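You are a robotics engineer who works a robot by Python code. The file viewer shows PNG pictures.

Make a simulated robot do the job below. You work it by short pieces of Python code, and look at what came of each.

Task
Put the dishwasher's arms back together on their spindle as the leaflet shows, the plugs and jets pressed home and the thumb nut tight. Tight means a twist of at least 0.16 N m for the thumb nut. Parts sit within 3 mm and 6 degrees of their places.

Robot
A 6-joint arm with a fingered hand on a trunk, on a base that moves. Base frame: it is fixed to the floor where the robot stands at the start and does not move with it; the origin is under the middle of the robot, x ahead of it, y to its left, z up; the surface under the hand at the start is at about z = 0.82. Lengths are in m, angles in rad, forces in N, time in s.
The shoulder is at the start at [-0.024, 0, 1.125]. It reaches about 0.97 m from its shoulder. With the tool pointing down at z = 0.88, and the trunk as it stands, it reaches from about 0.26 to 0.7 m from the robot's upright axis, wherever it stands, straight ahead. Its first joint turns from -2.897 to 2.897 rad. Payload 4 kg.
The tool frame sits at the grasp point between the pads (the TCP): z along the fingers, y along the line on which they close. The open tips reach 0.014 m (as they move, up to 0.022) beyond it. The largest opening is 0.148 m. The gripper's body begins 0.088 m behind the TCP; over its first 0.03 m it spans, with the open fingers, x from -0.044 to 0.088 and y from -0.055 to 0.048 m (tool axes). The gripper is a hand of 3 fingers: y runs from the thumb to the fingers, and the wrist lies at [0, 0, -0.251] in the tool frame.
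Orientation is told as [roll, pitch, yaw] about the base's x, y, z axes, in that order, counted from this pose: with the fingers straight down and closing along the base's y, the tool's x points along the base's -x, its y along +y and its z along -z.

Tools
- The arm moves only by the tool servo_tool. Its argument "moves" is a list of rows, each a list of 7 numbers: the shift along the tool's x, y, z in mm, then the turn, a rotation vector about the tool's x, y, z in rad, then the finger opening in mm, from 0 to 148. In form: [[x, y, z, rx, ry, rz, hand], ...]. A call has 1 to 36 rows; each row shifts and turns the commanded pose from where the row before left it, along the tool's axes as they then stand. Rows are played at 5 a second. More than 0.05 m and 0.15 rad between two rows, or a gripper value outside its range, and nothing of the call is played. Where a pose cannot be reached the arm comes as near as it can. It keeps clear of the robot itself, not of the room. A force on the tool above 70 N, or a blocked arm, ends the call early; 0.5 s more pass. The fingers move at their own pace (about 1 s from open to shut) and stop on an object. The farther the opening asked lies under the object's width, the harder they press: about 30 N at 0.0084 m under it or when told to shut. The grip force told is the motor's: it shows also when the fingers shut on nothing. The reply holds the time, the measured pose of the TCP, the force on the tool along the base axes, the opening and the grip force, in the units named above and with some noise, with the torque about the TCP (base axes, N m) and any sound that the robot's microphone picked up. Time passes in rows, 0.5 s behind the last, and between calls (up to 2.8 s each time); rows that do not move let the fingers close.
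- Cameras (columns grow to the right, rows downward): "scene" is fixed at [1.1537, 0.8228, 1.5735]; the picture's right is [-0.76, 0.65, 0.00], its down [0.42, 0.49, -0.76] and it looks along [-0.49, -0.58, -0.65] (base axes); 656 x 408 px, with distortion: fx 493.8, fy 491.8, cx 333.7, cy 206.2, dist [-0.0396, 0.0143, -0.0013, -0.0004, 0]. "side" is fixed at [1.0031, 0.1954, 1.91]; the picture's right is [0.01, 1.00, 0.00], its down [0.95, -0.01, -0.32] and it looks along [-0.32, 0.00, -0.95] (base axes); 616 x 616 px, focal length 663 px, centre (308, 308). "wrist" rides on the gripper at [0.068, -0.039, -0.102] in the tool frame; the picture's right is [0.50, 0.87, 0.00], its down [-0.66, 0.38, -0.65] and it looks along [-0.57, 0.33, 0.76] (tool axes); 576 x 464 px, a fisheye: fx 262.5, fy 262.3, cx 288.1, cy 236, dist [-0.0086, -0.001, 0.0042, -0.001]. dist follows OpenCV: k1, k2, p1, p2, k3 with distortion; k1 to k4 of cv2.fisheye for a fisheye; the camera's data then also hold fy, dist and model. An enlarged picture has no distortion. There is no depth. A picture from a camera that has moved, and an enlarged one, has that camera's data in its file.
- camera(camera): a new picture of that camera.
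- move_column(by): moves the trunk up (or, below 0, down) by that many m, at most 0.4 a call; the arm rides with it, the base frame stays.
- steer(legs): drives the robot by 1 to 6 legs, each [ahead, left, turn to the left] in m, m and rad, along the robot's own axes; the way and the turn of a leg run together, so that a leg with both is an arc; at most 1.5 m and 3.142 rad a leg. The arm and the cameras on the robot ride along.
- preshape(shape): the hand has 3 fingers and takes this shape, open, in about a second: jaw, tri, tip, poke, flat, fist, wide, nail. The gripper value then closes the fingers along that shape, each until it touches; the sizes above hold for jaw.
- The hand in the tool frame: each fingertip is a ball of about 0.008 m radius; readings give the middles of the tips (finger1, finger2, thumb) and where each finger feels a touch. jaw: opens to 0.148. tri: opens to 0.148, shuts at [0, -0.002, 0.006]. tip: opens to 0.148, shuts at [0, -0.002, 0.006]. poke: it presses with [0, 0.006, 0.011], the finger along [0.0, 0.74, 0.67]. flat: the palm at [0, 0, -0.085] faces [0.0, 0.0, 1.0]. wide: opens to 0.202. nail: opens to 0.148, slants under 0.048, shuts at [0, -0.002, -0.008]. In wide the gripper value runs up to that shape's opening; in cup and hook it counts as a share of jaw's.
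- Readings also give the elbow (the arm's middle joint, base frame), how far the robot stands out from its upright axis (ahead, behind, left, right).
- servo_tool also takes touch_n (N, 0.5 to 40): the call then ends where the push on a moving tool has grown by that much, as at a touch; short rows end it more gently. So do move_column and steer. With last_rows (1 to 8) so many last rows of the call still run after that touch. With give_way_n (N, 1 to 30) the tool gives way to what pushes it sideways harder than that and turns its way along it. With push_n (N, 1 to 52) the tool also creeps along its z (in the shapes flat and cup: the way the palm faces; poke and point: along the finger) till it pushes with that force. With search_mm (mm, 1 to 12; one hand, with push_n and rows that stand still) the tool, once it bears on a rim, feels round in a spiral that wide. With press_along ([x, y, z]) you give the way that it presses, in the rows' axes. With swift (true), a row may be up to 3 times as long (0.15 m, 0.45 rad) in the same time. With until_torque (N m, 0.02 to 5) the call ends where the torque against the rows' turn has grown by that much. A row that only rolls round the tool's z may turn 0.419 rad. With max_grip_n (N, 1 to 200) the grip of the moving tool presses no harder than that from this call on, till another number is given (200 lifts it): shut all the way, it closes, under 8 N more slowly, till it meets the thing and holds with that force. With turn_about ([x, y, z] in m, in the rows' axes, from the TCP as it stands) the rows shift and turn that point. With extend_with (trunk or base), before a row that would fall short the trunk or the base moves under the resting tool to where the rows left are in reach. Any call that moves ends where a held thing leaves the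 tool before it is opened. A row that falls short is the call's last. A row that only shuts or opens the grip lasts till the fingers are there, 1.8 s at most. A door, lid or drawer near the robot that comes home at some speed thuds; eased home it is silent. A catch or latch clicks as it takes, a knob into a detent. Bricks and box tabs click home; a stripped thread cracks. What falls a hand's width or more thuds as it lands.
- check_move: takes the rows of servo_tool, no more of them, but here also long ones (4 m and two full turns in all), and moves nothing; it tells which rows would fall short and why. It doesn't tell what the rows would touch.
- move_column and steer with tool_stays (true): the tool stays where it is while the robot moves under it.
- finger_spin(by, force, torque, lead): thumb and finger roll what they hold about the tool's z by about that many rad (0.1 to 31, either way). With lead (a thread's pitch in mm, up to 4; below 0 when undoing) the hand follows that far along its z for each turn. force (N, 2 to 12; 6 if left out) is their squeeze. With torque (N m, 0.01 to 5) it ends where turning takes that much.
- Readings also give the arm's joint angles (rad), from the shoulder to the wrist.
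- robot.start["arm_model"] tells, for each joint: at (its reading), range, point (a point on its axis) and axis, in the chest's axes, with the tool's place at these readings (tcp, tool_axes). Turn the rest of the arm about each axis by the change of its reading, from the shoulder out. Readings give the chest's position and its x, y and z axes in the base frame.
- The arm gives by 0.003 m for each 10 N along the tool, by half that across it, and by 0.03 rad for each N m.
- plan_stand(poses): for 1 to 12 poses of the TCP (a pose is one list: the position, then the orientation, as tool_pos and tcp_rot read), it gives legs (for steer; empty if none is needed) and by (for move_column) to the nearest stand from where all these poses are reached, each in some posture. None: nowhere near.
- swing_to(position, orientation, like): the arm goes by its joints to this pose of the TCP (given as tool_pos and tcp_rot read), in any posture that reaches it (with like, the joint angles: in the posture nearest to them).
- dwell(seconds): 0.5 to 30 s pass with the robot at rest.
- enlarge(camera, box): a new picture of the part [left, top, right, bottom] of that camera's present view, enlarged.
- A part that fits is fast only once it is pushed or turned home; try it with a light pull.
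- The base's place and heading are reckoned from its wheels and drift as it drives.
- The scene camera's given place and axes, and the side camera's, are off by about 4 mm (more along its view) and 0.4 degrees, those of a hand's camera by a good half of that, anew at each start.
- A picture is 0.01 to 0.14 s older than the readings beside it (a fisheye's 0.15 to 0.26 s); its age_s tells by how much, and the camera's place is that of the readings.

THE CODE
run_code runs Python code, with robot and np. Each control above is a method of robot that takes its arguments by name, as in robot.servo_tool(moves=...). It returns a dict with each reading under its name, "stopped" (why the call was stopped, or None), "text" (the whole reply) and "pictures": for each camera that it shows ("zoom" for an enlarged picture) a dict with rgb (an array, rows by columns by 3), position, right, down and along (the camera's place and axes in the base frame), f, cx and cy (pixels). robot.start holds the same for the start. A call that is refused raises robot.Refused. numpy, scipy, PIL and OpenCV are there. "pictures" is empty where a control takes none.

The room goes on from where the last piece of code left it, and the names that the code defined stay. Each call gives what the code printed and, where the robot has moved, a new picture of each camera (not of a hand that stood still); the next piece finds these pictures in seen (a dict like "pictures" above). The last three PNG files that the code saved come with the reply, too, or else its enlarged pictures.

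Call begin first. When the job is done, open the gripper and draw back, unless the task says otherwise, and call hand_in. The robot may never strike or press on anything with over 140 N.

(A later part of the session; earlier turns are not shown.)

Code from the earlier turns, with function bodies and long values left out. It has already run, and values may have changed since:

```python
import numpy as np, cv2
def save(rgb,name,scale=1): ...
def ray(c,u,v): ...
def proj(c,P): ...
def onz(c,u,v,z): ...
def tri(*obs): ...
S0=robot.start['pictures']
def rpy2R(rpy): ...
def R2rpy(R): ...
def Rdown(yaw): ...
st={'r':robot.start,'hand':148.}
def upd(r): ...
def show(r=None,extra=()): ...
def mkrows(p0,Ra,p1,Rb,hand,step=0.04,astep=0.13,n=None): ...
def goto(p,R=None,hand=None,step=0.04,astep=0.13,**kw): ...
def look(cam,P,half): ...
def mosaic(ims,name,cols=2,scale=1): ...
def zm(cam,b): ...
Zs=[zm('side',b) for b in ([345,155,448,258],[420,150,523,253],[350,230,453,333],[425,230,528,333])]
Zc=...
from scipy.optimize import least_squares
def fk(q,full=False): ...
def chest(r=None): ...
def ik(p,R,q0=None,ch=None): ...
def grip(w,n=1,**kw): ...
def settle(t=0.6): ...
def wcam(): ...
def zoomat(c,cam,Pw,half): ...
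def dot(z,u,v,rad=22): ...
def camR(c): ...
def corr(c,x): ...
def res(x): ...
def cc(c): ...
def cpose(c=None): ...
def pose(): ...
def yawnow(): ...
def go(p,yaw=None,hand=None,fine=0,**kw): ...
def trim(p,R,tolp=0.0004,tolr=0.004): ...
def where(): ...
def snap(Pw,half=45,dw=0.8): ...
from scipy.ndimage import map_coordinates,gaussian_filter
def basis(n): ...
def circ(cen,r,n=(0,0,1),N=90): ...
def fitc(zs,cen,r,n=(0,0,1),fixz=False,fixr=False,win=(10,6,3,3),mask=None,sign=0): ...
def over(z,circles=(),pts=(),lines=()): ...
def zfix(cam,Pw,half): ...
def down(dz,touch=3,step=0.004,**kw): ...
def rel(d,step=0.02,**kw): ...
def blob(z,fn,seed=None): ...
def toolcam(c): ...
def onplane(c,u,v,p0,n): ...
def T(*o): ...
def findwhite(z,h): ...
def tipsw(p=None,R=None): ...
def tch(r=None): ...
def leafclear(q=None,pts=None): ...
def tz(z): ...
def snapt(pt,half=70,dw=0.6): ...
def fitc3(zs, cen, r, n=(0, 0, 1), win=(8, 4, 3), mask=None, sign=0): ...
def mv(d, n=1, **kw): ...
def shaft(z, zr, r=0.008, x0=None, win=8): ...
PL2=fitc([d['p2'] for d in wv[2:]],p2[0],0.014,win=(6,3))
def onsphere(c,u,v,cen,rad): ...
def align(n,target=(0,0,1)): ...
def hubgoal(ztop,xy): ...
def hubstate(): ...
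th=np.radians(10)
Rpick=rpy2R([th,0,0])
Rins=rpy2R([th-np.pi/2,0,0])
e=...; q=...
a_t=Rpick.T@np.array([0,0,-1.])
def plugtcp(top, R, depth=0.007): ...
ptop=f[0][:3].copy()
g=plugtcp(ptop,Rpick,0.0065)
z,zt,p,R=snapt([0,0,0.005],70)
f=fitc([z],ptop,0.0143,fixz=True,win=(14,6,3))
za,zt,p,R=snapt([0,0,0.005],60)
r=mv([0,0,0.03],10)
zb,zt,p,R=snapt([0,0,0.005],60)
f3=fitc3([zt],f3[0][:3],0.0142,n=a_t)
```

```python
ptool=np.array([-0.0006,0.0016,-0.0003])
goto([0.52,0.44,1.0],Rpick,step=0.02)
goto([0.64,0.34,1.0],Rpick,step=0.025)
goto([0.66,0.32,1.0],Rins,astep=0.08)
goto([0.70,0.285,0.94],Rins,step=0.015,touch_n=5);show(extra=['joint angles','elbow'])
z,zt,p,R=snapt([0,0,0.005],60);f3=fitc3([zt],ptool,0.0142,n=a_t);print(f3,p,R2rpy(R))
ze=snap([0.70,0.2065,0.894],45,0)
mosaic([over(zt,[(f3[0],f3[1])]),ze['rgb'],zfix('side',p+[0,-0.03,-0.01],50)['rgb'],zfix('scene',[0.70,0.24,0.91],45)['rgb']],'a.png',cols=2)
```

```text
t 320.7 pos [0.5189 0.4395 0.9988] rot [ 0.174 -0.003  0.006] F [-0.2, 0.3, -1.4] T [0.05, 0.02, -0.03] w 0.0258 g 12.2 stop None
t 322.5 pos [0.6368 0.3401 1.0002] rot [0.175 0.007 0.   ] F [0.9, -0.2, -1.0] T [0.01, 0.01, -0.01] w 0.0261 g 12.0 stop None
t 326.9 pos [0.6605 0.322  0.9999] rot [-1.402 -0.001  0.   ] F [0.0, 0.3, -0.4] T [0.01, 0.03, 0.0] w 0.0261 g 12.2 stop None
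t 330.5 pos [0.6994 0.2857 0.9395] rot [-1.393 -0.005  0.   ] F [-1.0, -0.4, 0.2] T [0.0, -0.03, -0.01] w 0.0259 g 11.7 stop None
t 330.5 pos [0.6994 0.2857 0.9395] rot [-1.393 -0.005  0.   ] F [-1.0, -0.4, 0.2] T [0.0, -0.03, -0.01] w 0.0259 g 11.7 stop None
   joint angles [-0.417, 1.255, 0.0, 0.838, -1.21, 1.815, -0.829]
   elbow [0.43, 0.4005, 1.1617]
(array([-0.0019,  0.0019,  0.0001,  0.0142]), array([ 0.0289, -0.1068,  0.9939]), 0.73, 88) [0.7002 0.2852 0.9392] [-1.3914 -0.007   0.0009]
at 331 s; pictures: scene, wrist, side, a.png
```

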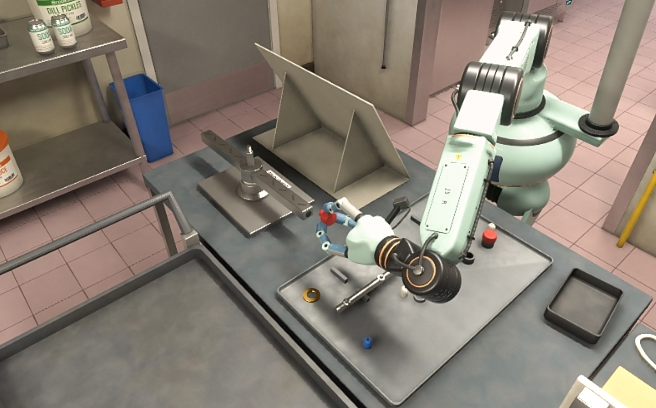

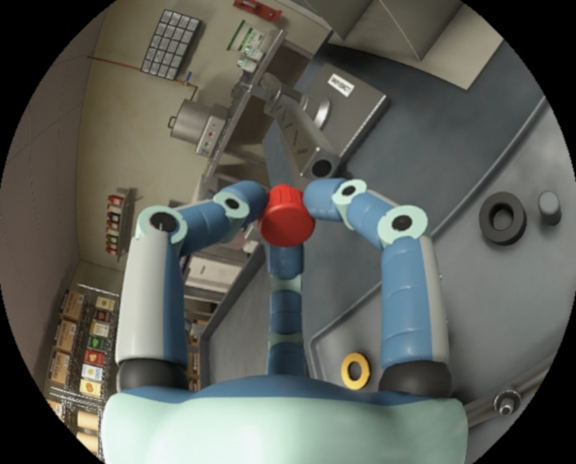

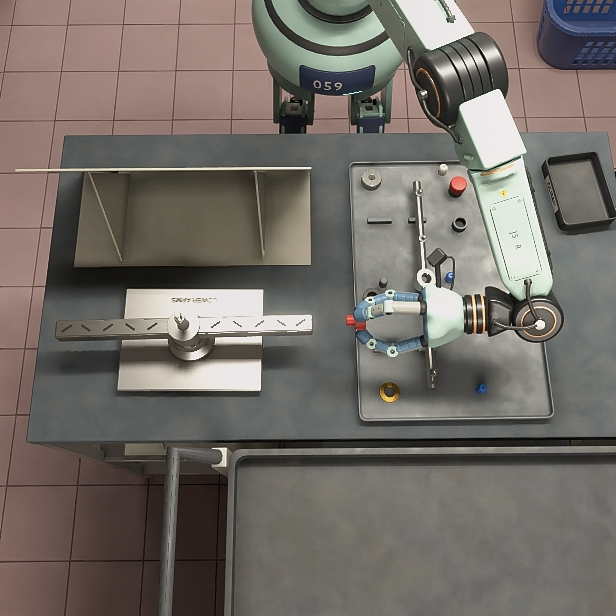

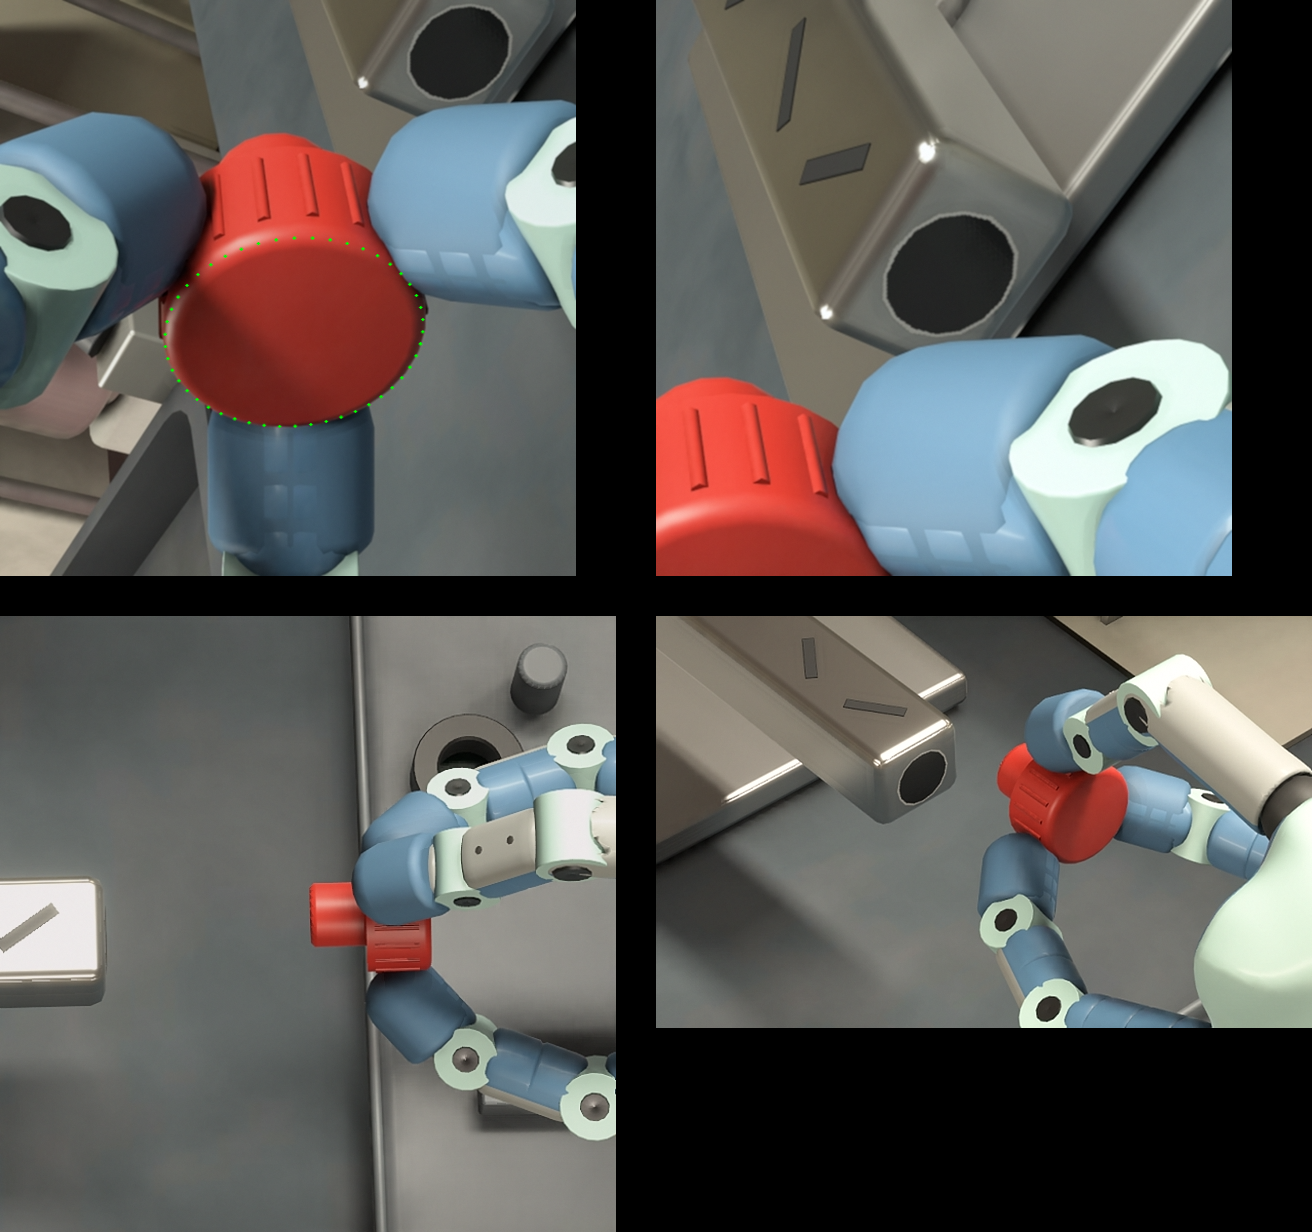

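```python
g=onplane(ze,951-656,274,[0,0.2065,0],[0,1,0]);print(g)
fe=fitc([ze],g,0.0088,n=(0,1,0),fixz=True,sign=1,win=(8,4,3));print(fe)
zs=zfix('side',[0.70,0.03,0.9],170)
H=fe[0][:3].copy()
def plugpose(tip,R): return np.array(tip)-R@(ptool+0.030*a_t)
goto(plugpose(H+[0,0.03,0.004],Rins),Rins,step=0.006,touch_n=4);trim(plugpose(H+[0,0.028,0],Rins),Rins)
z,zt,p,R=snapt([0,0,0.025],60)
g=H;fe2=fitc([z],g,fe[0][3],n=(0,1,0),fixz=True,sign=1,win=(14,8,4,3));print(fe2,p,R2rpy(R),'tip',p+R@(ptool+0.03*a_t))
print(fitc([z,ze],fe2[0][:3],fe2[0][3],n=(0,1,0),sign=1,win=(8,4,3)))
cs_=[(fe2[0],(0,1,0)),(np.r_[p+R@(ptool+0.03*a_t),0.0078],R@a_t),(np.r_[p+R@(ptool+0.016*a_t),0.0145],R@a_t),(np.r_[p+R@(ptool+0.001*a_t),0.0145],R@a_t)]
mosaic([over(z,cs_),zfix('side',p+[0,-0.035,0],50)['rgb'],zfix('scene',[0.70,0.235,0.895],35)['rgb'],zfix('scene',[0.70,0.40,0.88],80)['rgb']],'a.png',cols=2)
```

```text
[0.6952 0.2065 0.8946]
(array([0.6955, 0.2065, 0.8946, 0.0085]), 0.5)
t 333.3 pos [0.6941 0.2686 0.9003] rot [-1.395  0.007  0.   ] F [-0.4, 0.4, 0.9] T [0.0, 0.01, 0.02] w 0.0259 g 12.4 stop None
(array([0.6939, 0.2065, 0.8946, 0.0085]), 0.48) [0.6942 0.2636 0.8951] [-1.3995 -0.0011 -0.008 ] tip [0.6946 0.2341 0.8937]
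(array([0.6941, 0.2059, 0.8944, 0.0085]), 0.54)
at 335 s; pictures: scene, wrist, side, a.png
```

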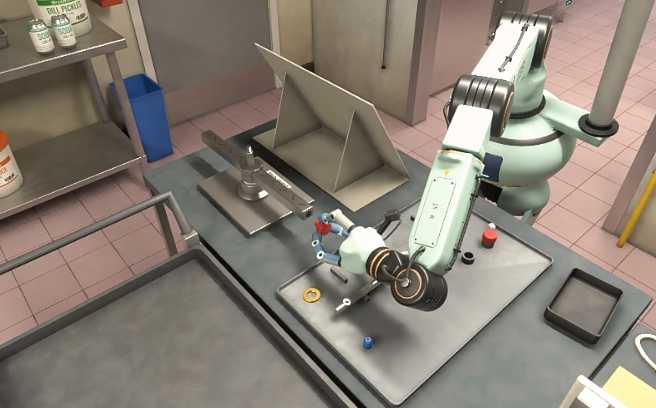

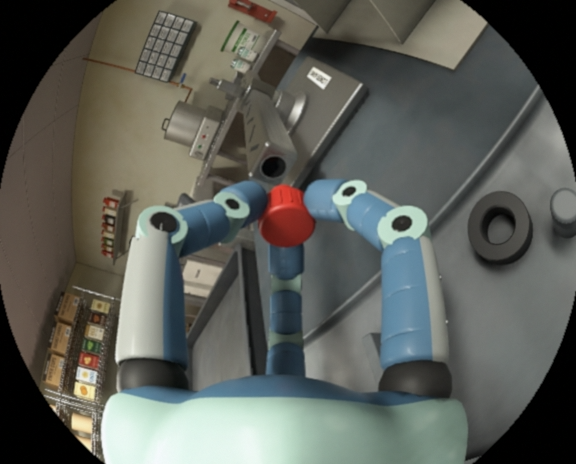

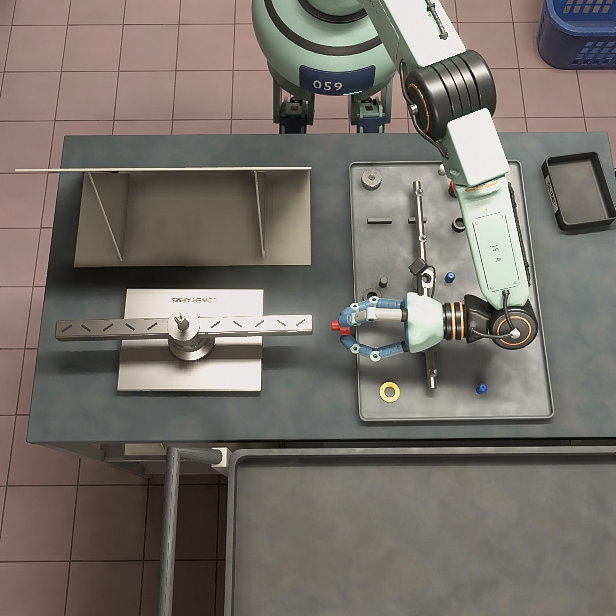

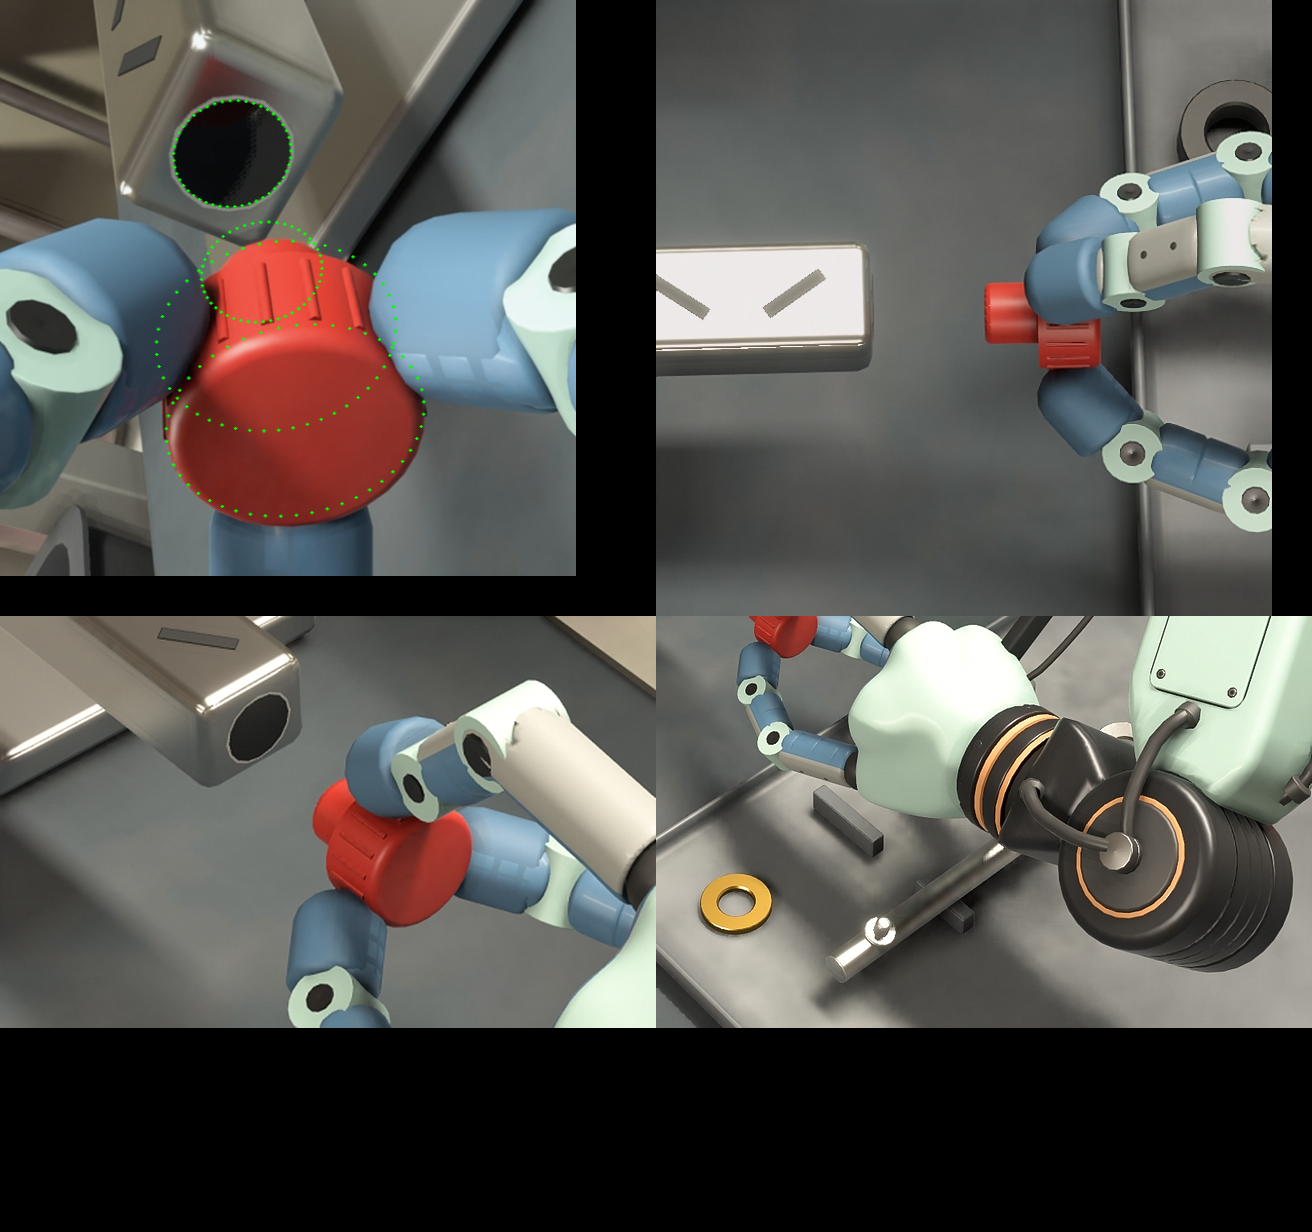

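```python
# fixed cameras: fit pose corrections on landmarks known in my frame
Lw={'b1':[0.588,0.4463,0.843],'w2':[0.6507,0.4471,0.8429],'w1':[0.3741,0.4466,0.8418],'washer':[0.540,0.3299,0.8297],'spacer':[0.6263,0.3089,0.834],'whub':[0.5649,0.542,0.8573],'p1':[0.4149,0.4682,0.8553],'p2':[0.4849,0.4698,0.8553],'top':[0.702,0.0022,0.963],'hole':[0.694,0.2062,0.8945]}
zsd=zfix('side',[0.70,0.23,0.895],50);zsc=zfix('scene',[0.70,0.235,0.895],35);ztop=zfix('side',[0.70,0.0,0.96],50);ztop2=zfix('scene',[0.70,0.0,0.96],35)
mosaic([zsd['rgb'],zsc['rgb'],ztop['rgb'],ztop2['rgb']],'a.png')
```

```text
at 335 s; pictures: a.png
```

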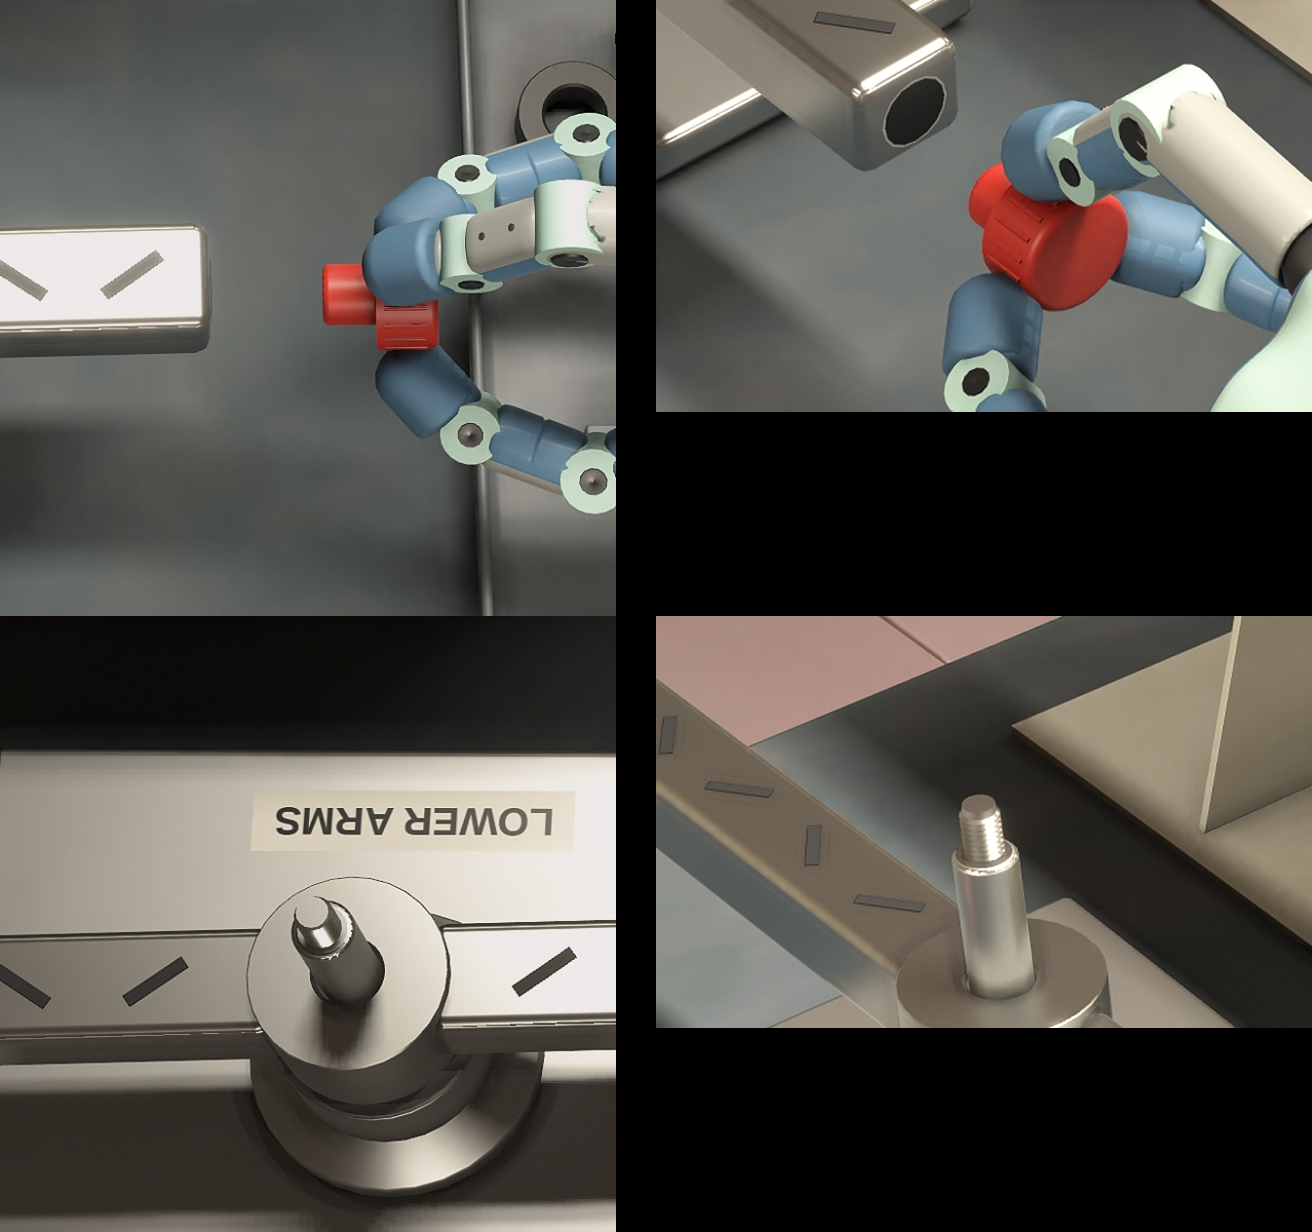

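```python
Osd=[('w1',Zs[1],760-616,101),('p1',Zs[1],848-616,198),('p2',Zs[1],870-616,408),('washer',Zs[2],195,130),('spacer',Zs[2],133,397),('b1',Zs[3],156,271),('w2',Zs[3],173,477),('whub',Zs[3],496,179),('top',ztop,311,913-616),('hole',zsd,209.5,288)]
Osc=[('w1',Zc[1],457,238),('p1',Zc[1],447,295),('p2',Zc[4],176,177),('washer',Zc[0],331,115),('spacer',Zc[0],121,181),('b1',Zc[0],486,340),('w2',Zc[2],148,226),('whub',Zc[2],563,238),('top',ztop2,978-656,805-616),('hole',zsc,915.5-656,112)]
XF={}
for nm,O in (('side',Osd),('scene',Osc)):
    def res(x):
        out=[]
        for k,z_,u,v in O:
            o,d=ray(corr(z_,x),u,v);Pw=np.array(Lw[k]);e=(Pw-o)-d*((Pw-o)@d);out+=list(e*1000*(4 if k in('hole','top') else 1))
        return np.r_[out,x[:3]/0.008,x[3:]/0.01]
    s=least_squares(res,np.zeros(6),x_scale=1e-3);XF[nm]=s.x;print(nm,s.x,np.round(np.linalg.norm(res(s.x)[:-6].reshape(-1,3),axis=1),1))
def zf(cam,Pw,half): return corr(zoomat(corr(S0[cam],XF[cam]),cam,Pw,half),XF[cam])
def sd_rcyl(rad,ax,r,a0,a1,f):
    dx=rad-(r-f);dy=np.abs(ax-(a0+a1)/2)-((a1-a0)/2-f)
    return np.minimum(np.maximum(dx,dy),0)+np.hypot(np.maximum(dx,0),np.maximum(dy,0))-f
def plug_sdf(Q,top,a,dims):
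    d=Q-top;ax=d@a;rad=np.linalg.norm(d-ax[...,None]*a,axis=-1)
    return np.minimum(sd_rcyl(rad,ax,dims[0],0,dims[1],0.0012),sd_rcyl(rad,ax,dims[2],0.005,dims[3],0.0012))
def red_edges(z,keepblue=False,step=3):
    a=z['rgb'].astype(float);a=gaussian_filter(a,(0.7,0.7,0))
    s=(a[...,0]-np.maximum(a[...,1],a[...,2]))/(a[...,0]+20)
    m=(s>0.30).astype(np.uint8);n,lab,stt,cen=cv2.connectedComponentsWithStats(m)
    k=1+np.argmax(stt[1:,4]);cn=max(cv2.findContours((lab==k).astype(np.uint8),cv2.RETR_EXTERNAL,cv2.CHAIN_APPROX_NONE)[0],key=len)[:,0]
    blue=cv2.dilate((((a[...,2]-a[...,0])>22)&(a[...,2]>a[...,1]+6)).astype(np.uint8),np.ones((13,13),np.uint8))
    return np.array([p for p in cn[::step] if keepblue or not blue[p[1],p[0]]],float)
def fit_sil(views,sdf,top,a,dims,free=(),prior=0):
    a=np.array(a,float);b1,b2=basis(a);RS=[]
    for z_,E,w in views:
        od=[ray(z_,u,v) for u,v in E];o=od[0][0];D=np.array([d for _,d in od]);t0=D@(top+a*0.012-o)
        RS.append((o+D[:,None]*(t0[:,None]+np.arange(-0.03,0.03,0.0002))[...,None],w))
    def un(x):
        aa=a+x[3]*b1+x[4]*b2;dd=np.array(dims,float);dd[list(free)]=x[5:];return x[:3],aa/np.linalg.norm(aa),dd
    def f(x):
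        t,aa,dd=un(x);return np.r_[np.concatenate([sdf(Q,t,aa,dd).min(1)*1000*w for Q,w in RS]),x[3:5]*prior]
    s=least_squares(f,np.r_[top,0,0,np.array(dims)[list(free)]],loss='cauchy',f_scale=0.25,x_scale=[1e-3]*3+[0.05]*2+[1e-3]*len(free),diff_step=None)
    return (*un(s.x),round(float(np.median(np.abs(s.fun))),3))
zsd2=corr(zsd,XF['side']);zsc2=corr(zsc,XF['scene'])
Vs=[(z_,red_edges(z_),1) for z_ in (z,zsd2,zsc2)]
PD=[0.0148,0.016,0.0078,0.030]
top,ax,dd,e=fit_sil(Vs,plug_sdf,p+R@ptool,R@a_t,PD,free=(0,1,2,3));print(top,ax,dd,e,'tip',top+ax*dd[3],'tool',R.T@(top-p),R.T@ax)
def plugc(top,ax,dd): return [(np.r_[top+ax*(dd[3]-0.0008),dd[2]],ax),(np.r_[top+ax*(dd[1]-0.0008),dd[0]],ax),(np.r_[top+ax*0.0008,dd[0]],ax)]
ims=[]
for z_,E,w in Vs:
    im=over(z_,plugc(top,ax,dd)+[(fe2[0],(0,1,0))])
    for u,v in E: im[int(v),int(u)]=(255,255,0)
    ims.append(im)
mosaic(ims,'a.png',cols=3)
```

```text
side [-0.005   0.0007 -0.001   0.      0.0054 -0.0121] [0.4 0.4 0.2 1.1 2.  0.7 0.7 0.6 0.9 1.8]
scene [ 0.0053 -0.0029 -0.0031 -0.0061 -0.0036 -0.0017] [0.1 1.  0.5 1.2 2.4 0.2 0.3 0.6 0.5 1.2]
[0.695  0.2652 0.8937] [ 0.0114 -0.9982 -0.059 ] [0.0142 0.0171 0.008  0.0295] 0.141 tip [0.6953 0.2358 0.8919] tool [-0.0007  0.0017 -0.0014] [-0.0193 -0.112   0.9935]
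at 335 s; pictures: a.png
```

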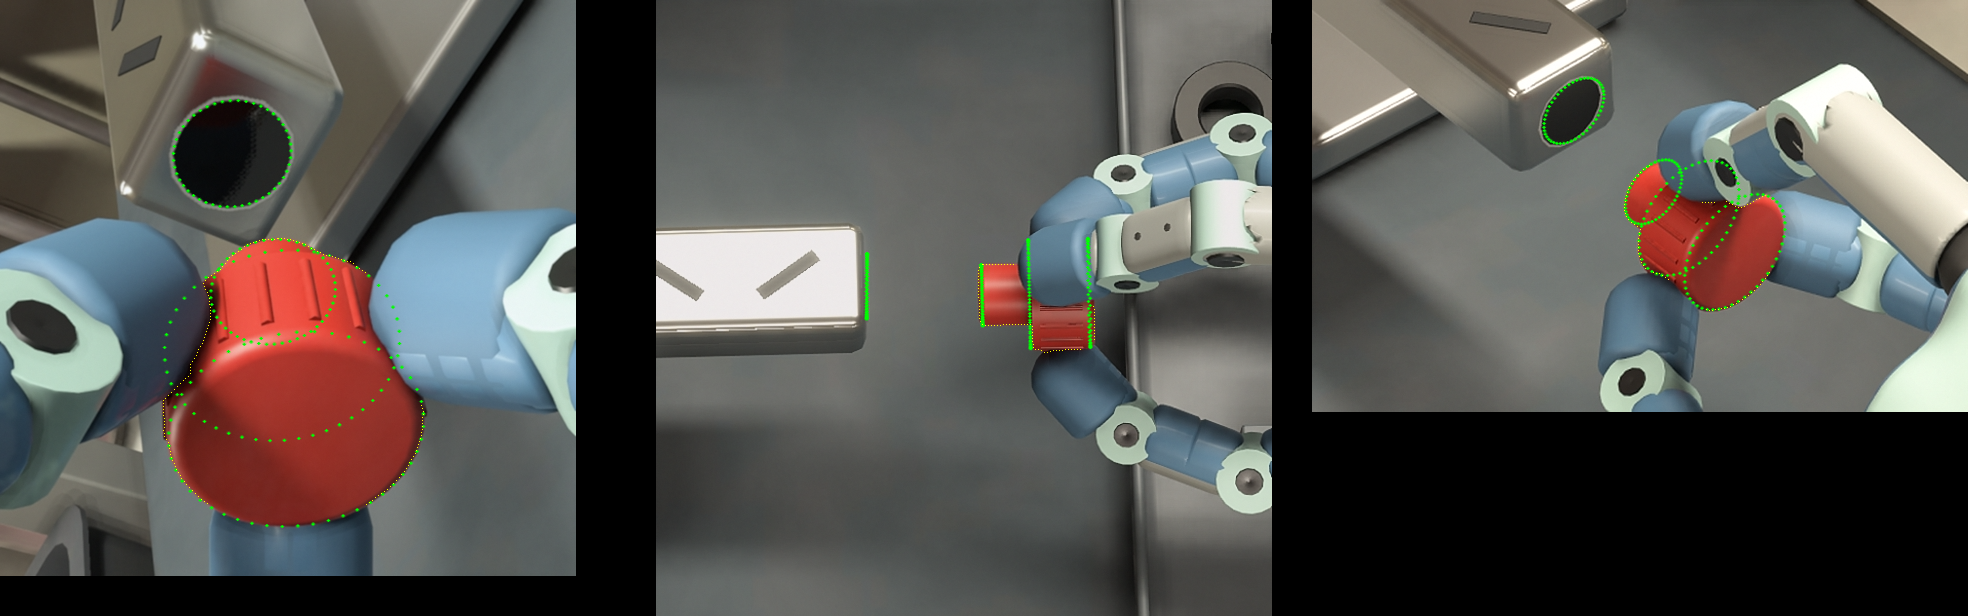

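```python
PD=[0.0142,0.0168,0.008,0.0297]
ptool=R.T@(top-p);at=R.T@ax
H=np.array([0.6939,0.2063,0.8945]);din=np.array([0.7015,0.002,0])-H*[1,1,0];din/=np.linalg.norm(din);print(din)
Ri=align(Rins@at,din)@Rins;print(R2rpy(Ri))
def plugpose(tip,R): return np.array(tip)-R@(ptool+PD[3]*at)
goto(plugpose(H-din*0.016,Ri),Ri,step=0.003,astep=0.02,touch_n=4);trim(plugpose(H-din*0.014,Ri),Ri)
def plugmeas(H,din,cams=('side','scene')):
    z,zt,p,R=snapt([0,0,0.02],60)
    zz=[z]+[zf(c_,H-din*0.015,50 if c_=='side' else 35) for c_ in cams]
    Vs=[(z_,red_edges(z_),1) for z_ in zz]
    top,ax,dd,e=fit_sil(Vs,plug_sdf,p+R@ptool,R@at,PD)
    print('top',top,'ax',ax,e,'tip',top+ax*dd[3],'tool',R.T@(top-p),R.T@ax,'rpy',R2rpy(R))
    return zz,top,ax,p,R
zz,top,ax,p,R=plugmeas(H,din)
hw=fitc([zz[0]],H,0.0085,n=din,fixz=True,fixr=True,sign=1,win=(10,5,3));hs=fitc([zz[2]],H,0.0085,n=din,fixz=True,fixr=True,sign=1,win=(5,3));print(hw,hs)
tip=top+ax*PD[3];d=hw[0][:3]-tip;print('offset',d-din*(d@din),d@din)
mosaic([over(z_,plugc(top,ax,PD)+[(hw[0],din)]) for z_ in zz],'a.png',cols=3)
```

```text
[ 0.0372 -0.9993  0.    ]
[-1.4585 -0.0018  0.0179]
t 336.6 pos [0.692  0.2502 0.8957] rot [-1.455  0.003  0.022] F [-0.2, 0.8, -0.5] T [-0.03, 0.0, 0.0] w 0.0256 g 12.3 stop None
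top [0.6924 0.2501 0.8951] ax [ 0.0172 -0.9991 -0.0394] 0.194 tip [0.6929 0.2205 0.8939] tool [-0.0002  0.0009 -0.002 ] [ 0.0028 -0.0691  0.9976] rpy [-1.4623 -0.0077  0.0197]
(array([0.6952, 0.2063, 0.8955, 0.0085]), 0.48) (array([0.6947, 0.2063, 0.8948, 0.0085]), 0.2)
offset [0.0018 0.0001 0.0016] 0.014188906243011551
at 338 s; pictures: scene, wrist, side, a.png
```

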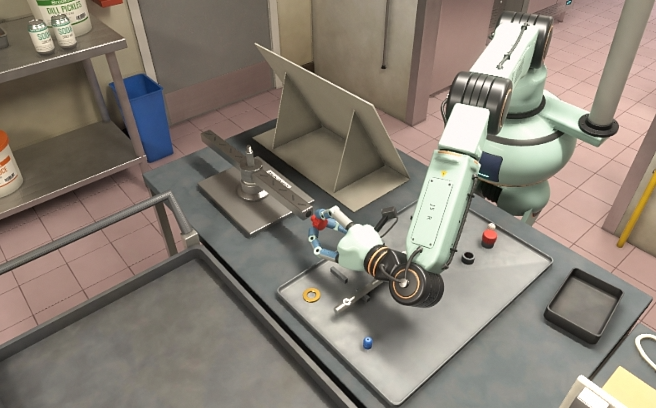

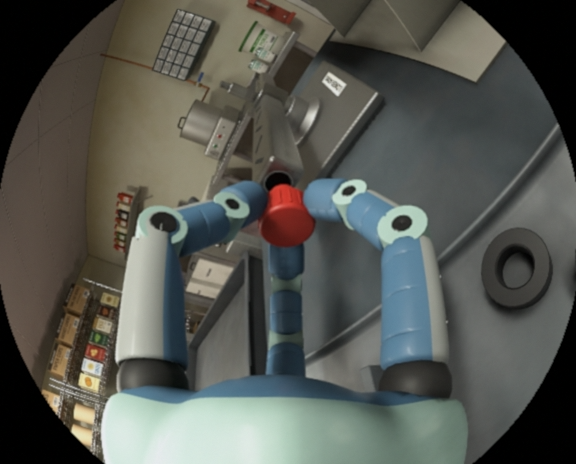

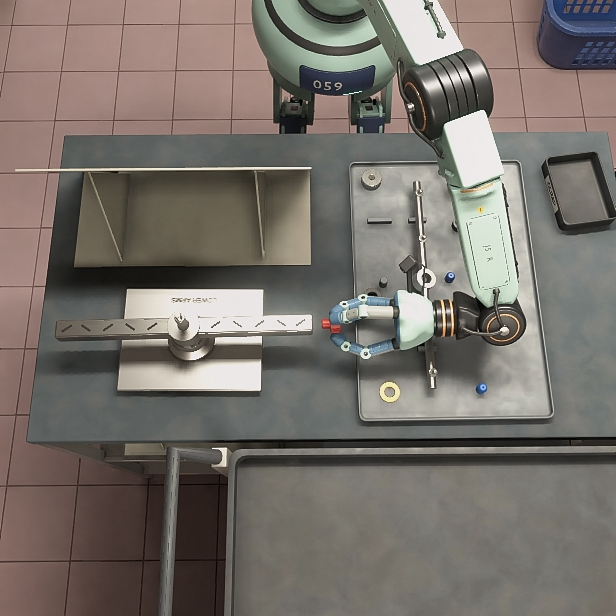

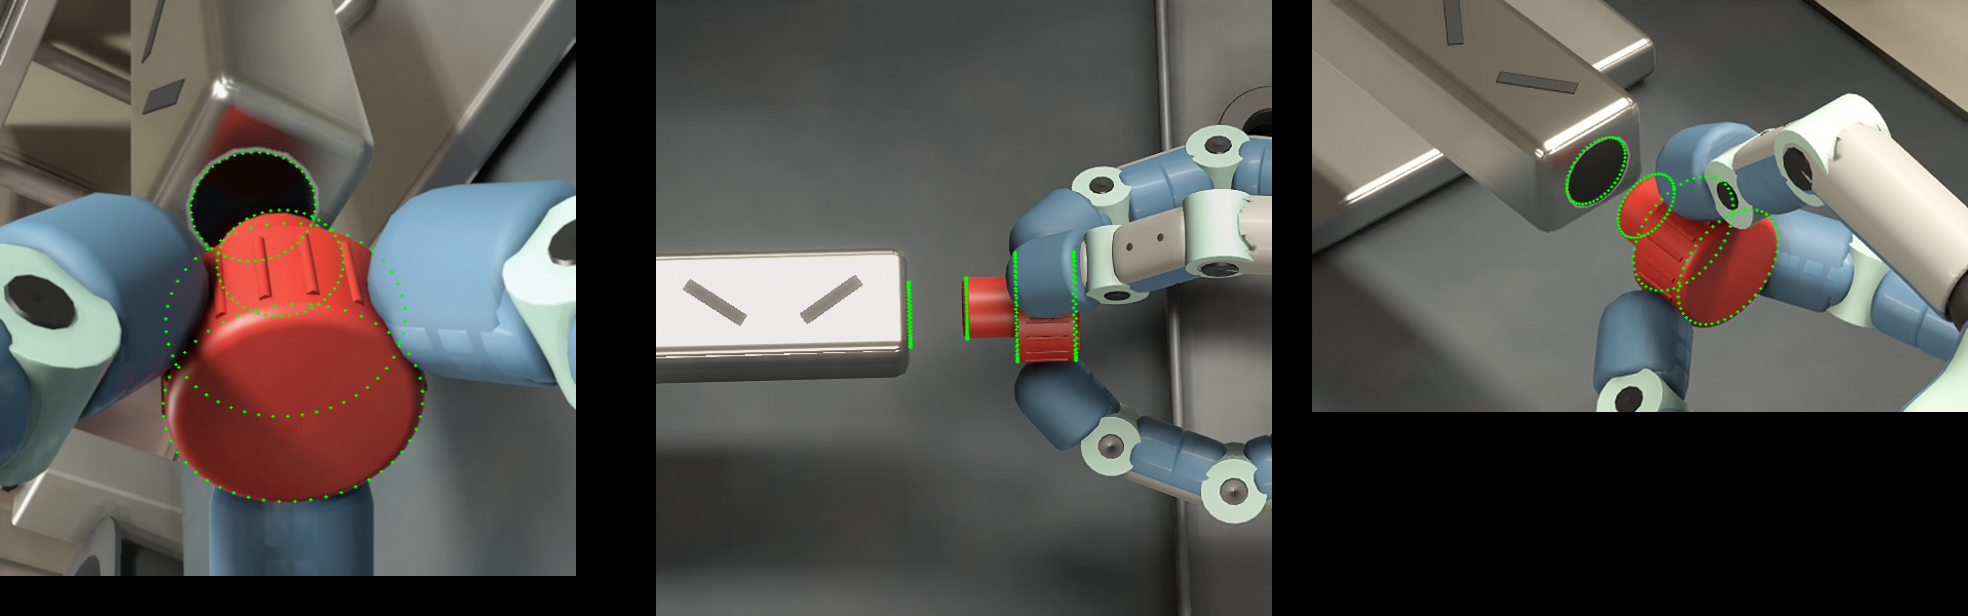

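```python
def shiftcam(z,d):
    c=dict(z);c['position']=np.array(z['position'])+d;return c
def side_arm(z,H,din,back=0.008):
    # centre line of the arm's outline in the side picture, near its end
    im=gaussian_filter(z['rgb'].astype(float).mean(2),0.8);lat=np.cross(din,[0,0,1.]);s=np.arange(-0.022,0.022,0.00005);prof=0
    for b in np.linspace(back,back+0.012,10):
        q=proj(z,H+din*b+s[:,None]*lat);prof=prof+np.gradient(map_coordinates(im,[q[:,1],q[:,0]],order=1))
    return s,prof,lat
s_,prof,lat=side_arm(zz[1],H,din)
from scipy.signal import find_peaks
pk=find_peaks(np.abs(prof),height=np.abs(prof).max()*0.03)[0];print([(round(s_[k]*1000,2),round(prof[k],1)) for k in pk],lat)
def tied(zz,hw,hs,sideoff):
    return [shiftcam(zz[0],H-hw[0][:3]),shiftcam(zz[1],-lat*sideoff),shiftcam(zz[2],H-hs[0][:3])]
for so in (0,):
    Z3=tied(zz,hw,hs,so);Vs=[(z_,red_edges(z_),1) for z_ in Z3]
    for sel in ([0,1,2],[1,2],[0,1],[0,2]):
        t_,a_,dd,e=fit_sil([Vs[i] for i in sel],plug_sdf,top,ax,PD);d=H-(t_+a_*PD[3]);print(sel,t_,a_,e,'off',d-din*(d@din),d@din)
for z_ in (zb,z,zz[0]):
    zt=tz(z_);t_,a_,dd,e=fit_sil([(zt,red_edges(zt),1)],plug_sdf,ptool,at,PD);print('wrist only',t_,a_,e)
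```

```text
[(np.float64(-17.8), np.float64(-46.8)), (np.float64(-13.05), np.float64(3.7)), (np.float64(-12.4), np.float64(11.0)), (np.float64(-11.1), np.float64(45.2)), (np.float64(-10.55), np.float64(-21.4)), (np.float64(-10.05), np.float64(95.4)), (np.float64(-9.4), np.float64(-80.7)), (np.float64(-8.0), np.float64(66.8)), (np.float64(1.75), np.float64(-8.5)), (np.float64(2.05), np.float64(-5.0)), (np.float64(2.4), np.float64(-6.0)), (np.float64(2.7), np.float64(-6.5)), (np.float64(2.8), np.float64(-6.5)), (np.float64(3.0), np.float64(-4.1)), (np.float64(3.1), np.float64(-4.6)), (np.float64(3.45), np.float64(-6.1)), (np.float64(3.75), np.float64(-7.4)), (np.float64(3.9), np.float64(-7.7)), (np.float64(4.2), np.float64(-6.5)), (np.float64(4.5), np.float64(-6.3)), (np.float64(4.65), np.float64(-6.3)), (np.float64(4.95), np.float64(-4.6)), (np.float64(5.3), np.float64(-5.6)), (np.float64(5.55), np.float64(-5.5)), (np.float64(6.75), np.float64(3.1)), (np.float64(6.95), np.float64(3.5)), (np.float64(7.5), np.float64(3.2)), (np.float64(7.65), np.float64(6.5)), (np.float64(8.0), np.float64(9.8)), (np.float64(8.25), np.float64(9.3)), (np.float64(8.6), np.float64(8.6)), (np.float64(8.75), np.float64(8.0)), (np.float64(9.05), np.float64(7.8)), (np.float64(9.35), np.float64(6.9)), (np.float64(9.65), np.float64(8.0)), (np.float64(9.85), np.float64(8.8)), (np.float64(10.3), np.float64(4.8)), (np.float64(15.55), np.float64(-45.5)), (np.float64(16.05), np.float64(10.4)), (np.float64(16.65), np.float64(-68.0)), (np.float64(17.5), np.float64(10.0)), (np.float64(18.25), np.float64(-3.5))] [-0.9993 -0.0372  0.    ]
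[0, 1, 2] [0.6912 0.2499 0.8938] [ 0.036  -0.9993 -0.0131] 0.189 off [0.0011 0.     0.0011] 0.01395242717094865
[1, 2] [0.6923 0.2503 0.8953] [ 0.0028 -0.9972 -0.0742] 0.151 off [0.001  0.     0.0014] 0.014410954194128403
[0, 1] [0.6912 0.2497 0.8936] [ 0.0437 -0.999  -0.0036] 0.191 off [0.0009 0.     0.001 ] 0.013789045573739857
[0, 2] [0.6912 0.2498 0.8937] [ 0.0285 -0.9995 -0.0094] 0.108 off [0.0013 0.     0.0011] 0.013875974390527984
wrist only [-0.0006  0.0016 -0.0016] [-0.0106 -0.1311  0.9913] 0.071
wrist only [-0.0005  0.0014 -0.0013] [-0.0264 -0.0895  0.9956] 0.071
wrist only [-0.0007  0.0015 -0.0013] [-0.006  -0.1092  0.994 ] 0.062
at 338 s; pictures: none, as the robot has not moved
```

```python
mv(np.array([0.0013,0,0.0011])+din*0.009,5,touch_n=3)
def plugoff(H,din,cams=('side','scene'),draw='a.png'):
    zz,top,ax,p,R=plugmeas(H,din,cams)
    hw=fitc([zz[0]],H,0.0085,n=din,fixz=True,fixr=True,sign=1,win=(10,5,3),mask=lambda z,P_:np.array([z['rgb'][int(v),int(u),0]<150 and z['rgb'][int(v),int(u),2]<int(z['rgb'][int(v),int(u),0])+25 for u,v in proj(z,P_)]))
    hs=fitc([zz[2]],H,0.0085,n=din,fixz=True,fixr=True,sign=1,win=(5,3));print(hw,hs)
    s_,prof,lat=side_arm(zz[1],H,din);a=np.abs(prof);so=(s_[s_<-0.0145][a[s_<-0.0145].argmax()]+s_[s_>0.0145][a[s_>0.0145].argmax()])/2;print('side',so)
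    Z3=tied(zz,hw,hs,so);Vs=[(z_,red_edges(z_),1) for z_ in Z3]
    out=[]
    for sel in ([0,1,2],[1,2],[0,2]):
        t_,a_,dd,e=fit_sil([Vs[i] for i in sel],plug_sdf,top,ax,PD);d=H-(t_+a_*PD[3]);print(sel,a_,e,'off',d-din*(d@din),d@din);out.append((t_,a_,d))
    mosaic([over(z_,plugc(out[0][0],out[0][1],PD)+[(np.r_[H,0.0085],din)]) for z_ in Z3],draw,cols=3)
    return out
o=plugoff(H,din)
```

```text
t 339.6 pos [0.693  0.239  0.8965] rot [-1.462 -0.005  0.02 ] F [0.2, 0.0, -0.4] T [0.01, 0.04, 0.0] w 0.0259 g 11.8 stop None
top [0.6928 0.2405 0.8973] ax [ 0.0342 -0.9989 -0.0308] 0.219 tip [0.6938 0.2109 0.8964] tool [-0.0003  0.0011 -0.0017] [-0.0154 -0.0773  0.9969] rpy [-1.4625 -0.0064  0.0187]
(array([0.6948, 0.2063, 0.8962, 0.0085]), 0.46) (array([0.6947, 0.2063, 0.8947, 0.0085]), 0.19)
side -0.000574999999999385
[0, 1, 2] [ 0.0303 -0.9995 -0.0019] 0.154 off [ 0.0007  0.     -0.0008] 0.004453664222871274
[1, 2] [ 0.0146 -0.9997 -0.0212] 0.148 off [ 0.0006  0.     -0.0008] 0.004765190178094367
[0, 2] [ 0.028  -0.9996 -0.0041] 0.115 off [ 0.0008  0.     -0.0006] 0.004322700664385785
at 340 s; pictures: scene, wrist, side, a.png
```

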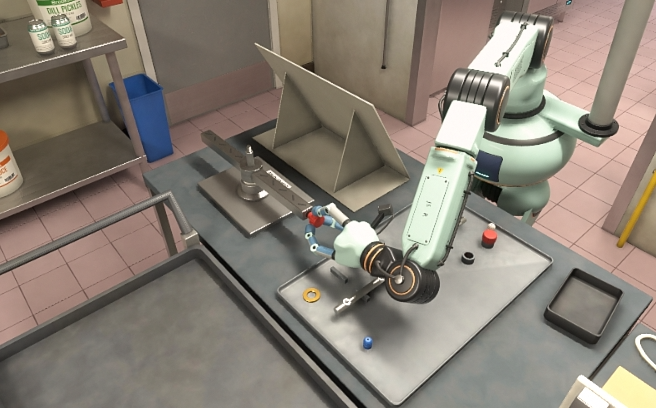

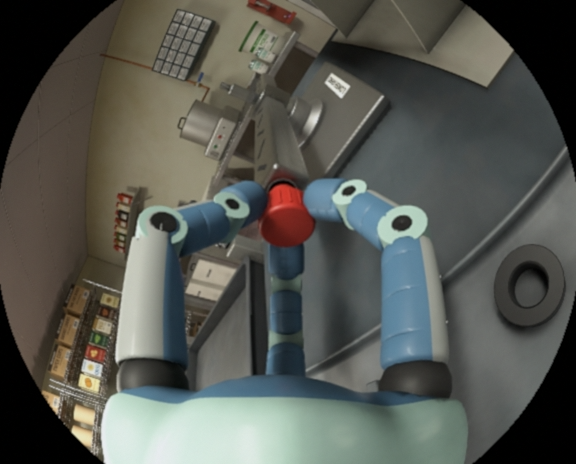

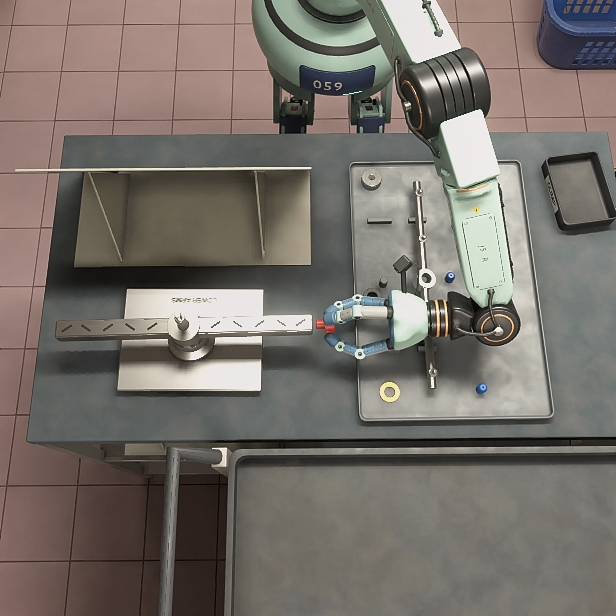

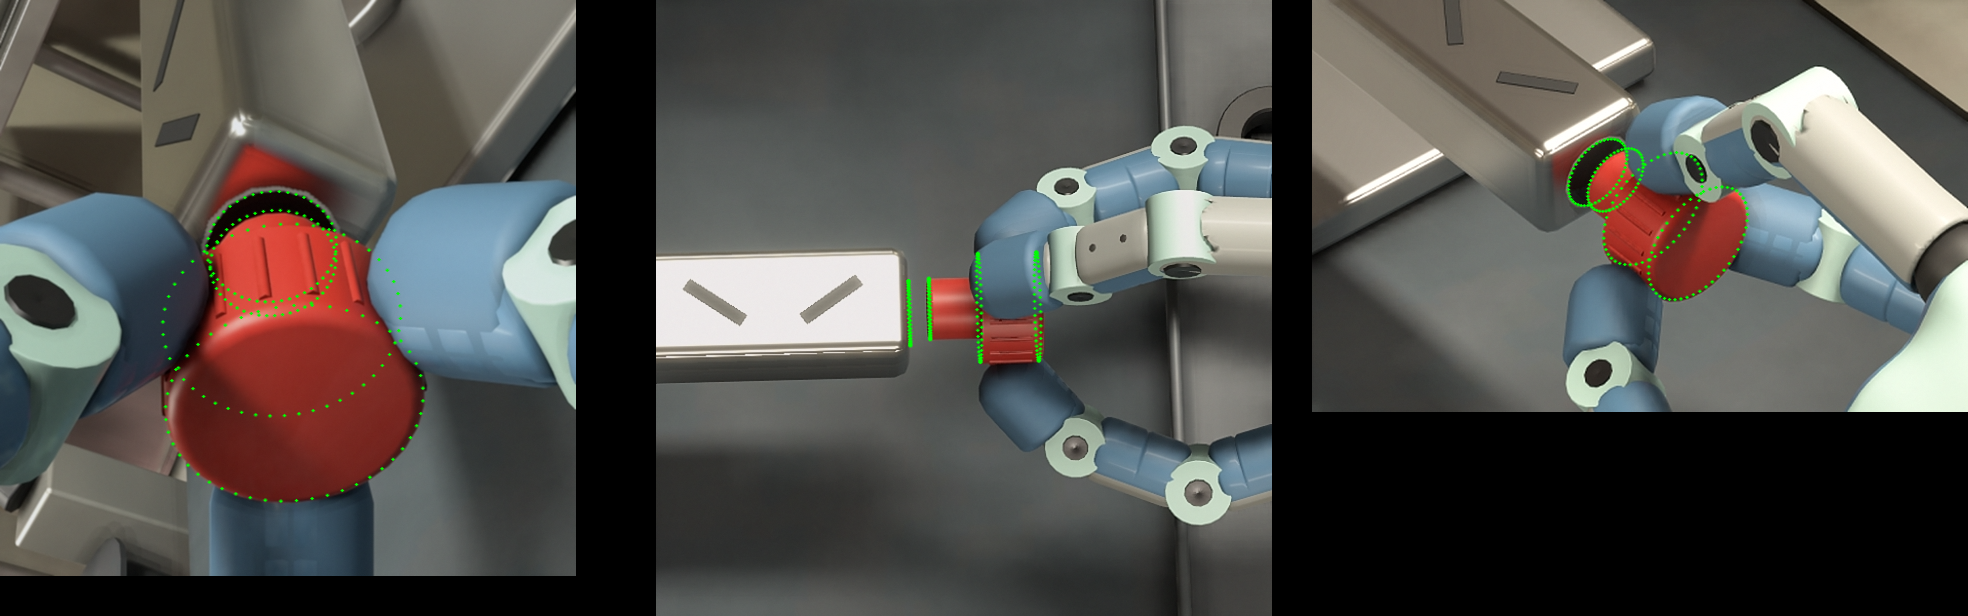

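```python
mv(np.array([0.0007,0,-0.0008])+din*0.002,2,touch_n=3)
r=mv(din*0.012,12,touch_n=5);print(r['text'])
z,zt,p,R=snapt([0,0,0.02],60);print(p,st['r']['mean force'])
mosaic([z['rgb'],zf('side',H,50)['rgb'],zf('scene',H,35)['rgb']],'a.png',cols=3)
```

```text
t 341.0 pos [0.6939 0.2376 0.8976] rot [-1.462 -0.005  0.02 ] F [0.3, 0.3, 0.0] T [0.0, 0.02, -0.01] w 0.0259 g 12.0 stop None
t 343.6 pos [0.6923 0.2268 0.8951] rot [-1.464 -0.006  0.022] F [-0.1, 3.9, 0.3] T [-0.01, -0.03, -0.01] w 0.0259 g 11.7 stop None
clock: 343.6
tool_pos: [0.6923, 0.2268, 0.8951]
tcp_rot: [-1.464, -0.006, 0.022]
wrist_force: [-0.1, 3.9, 0.3]
wrist_torque: [-0.01, -0.03, -0.01]
width: 0.0259
gripper_force: 11.7
shape: jaw
fingertips: [[0.0168, 0.0099, 0.0053], [-0.0178, 0.0102, 0.0051], [0.0002, -0.019, 0.005]]
touch: [[0.0118, 0.0071, 0.006], [-0.0139, 0.0081, 0.0046], [-0.0004, -0.0129, 0.0067]]
joint angles: [-0.34, 1.29, 0.0, 0.963, -1.29, 1.742, -0.709]
elbow: [0.4419, 0.3793, 1.1461]
joints allow a turn about the tool's z of: [3.665, -2.269]
trunk travel left (down, up): [-0.275, 0.042]
robot x, y, heading: [0.1103, 0.2522, 0.001]
stands out: [0.641, 0.278, 0.331, 0.26]
chest position: [0.0565, 0.2528, 1.1282]
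chest axes: [[0.9912, 0.0057, -0.1322], [-0.0058, 1.0, -0.0004], [0.1322, 0.0011, 0.9912]]
[0.6934 0.227  0.8971] [-0.33, 3.93, 0.62]
at 344 s; pictures: scene, wrist, side, a.png
```

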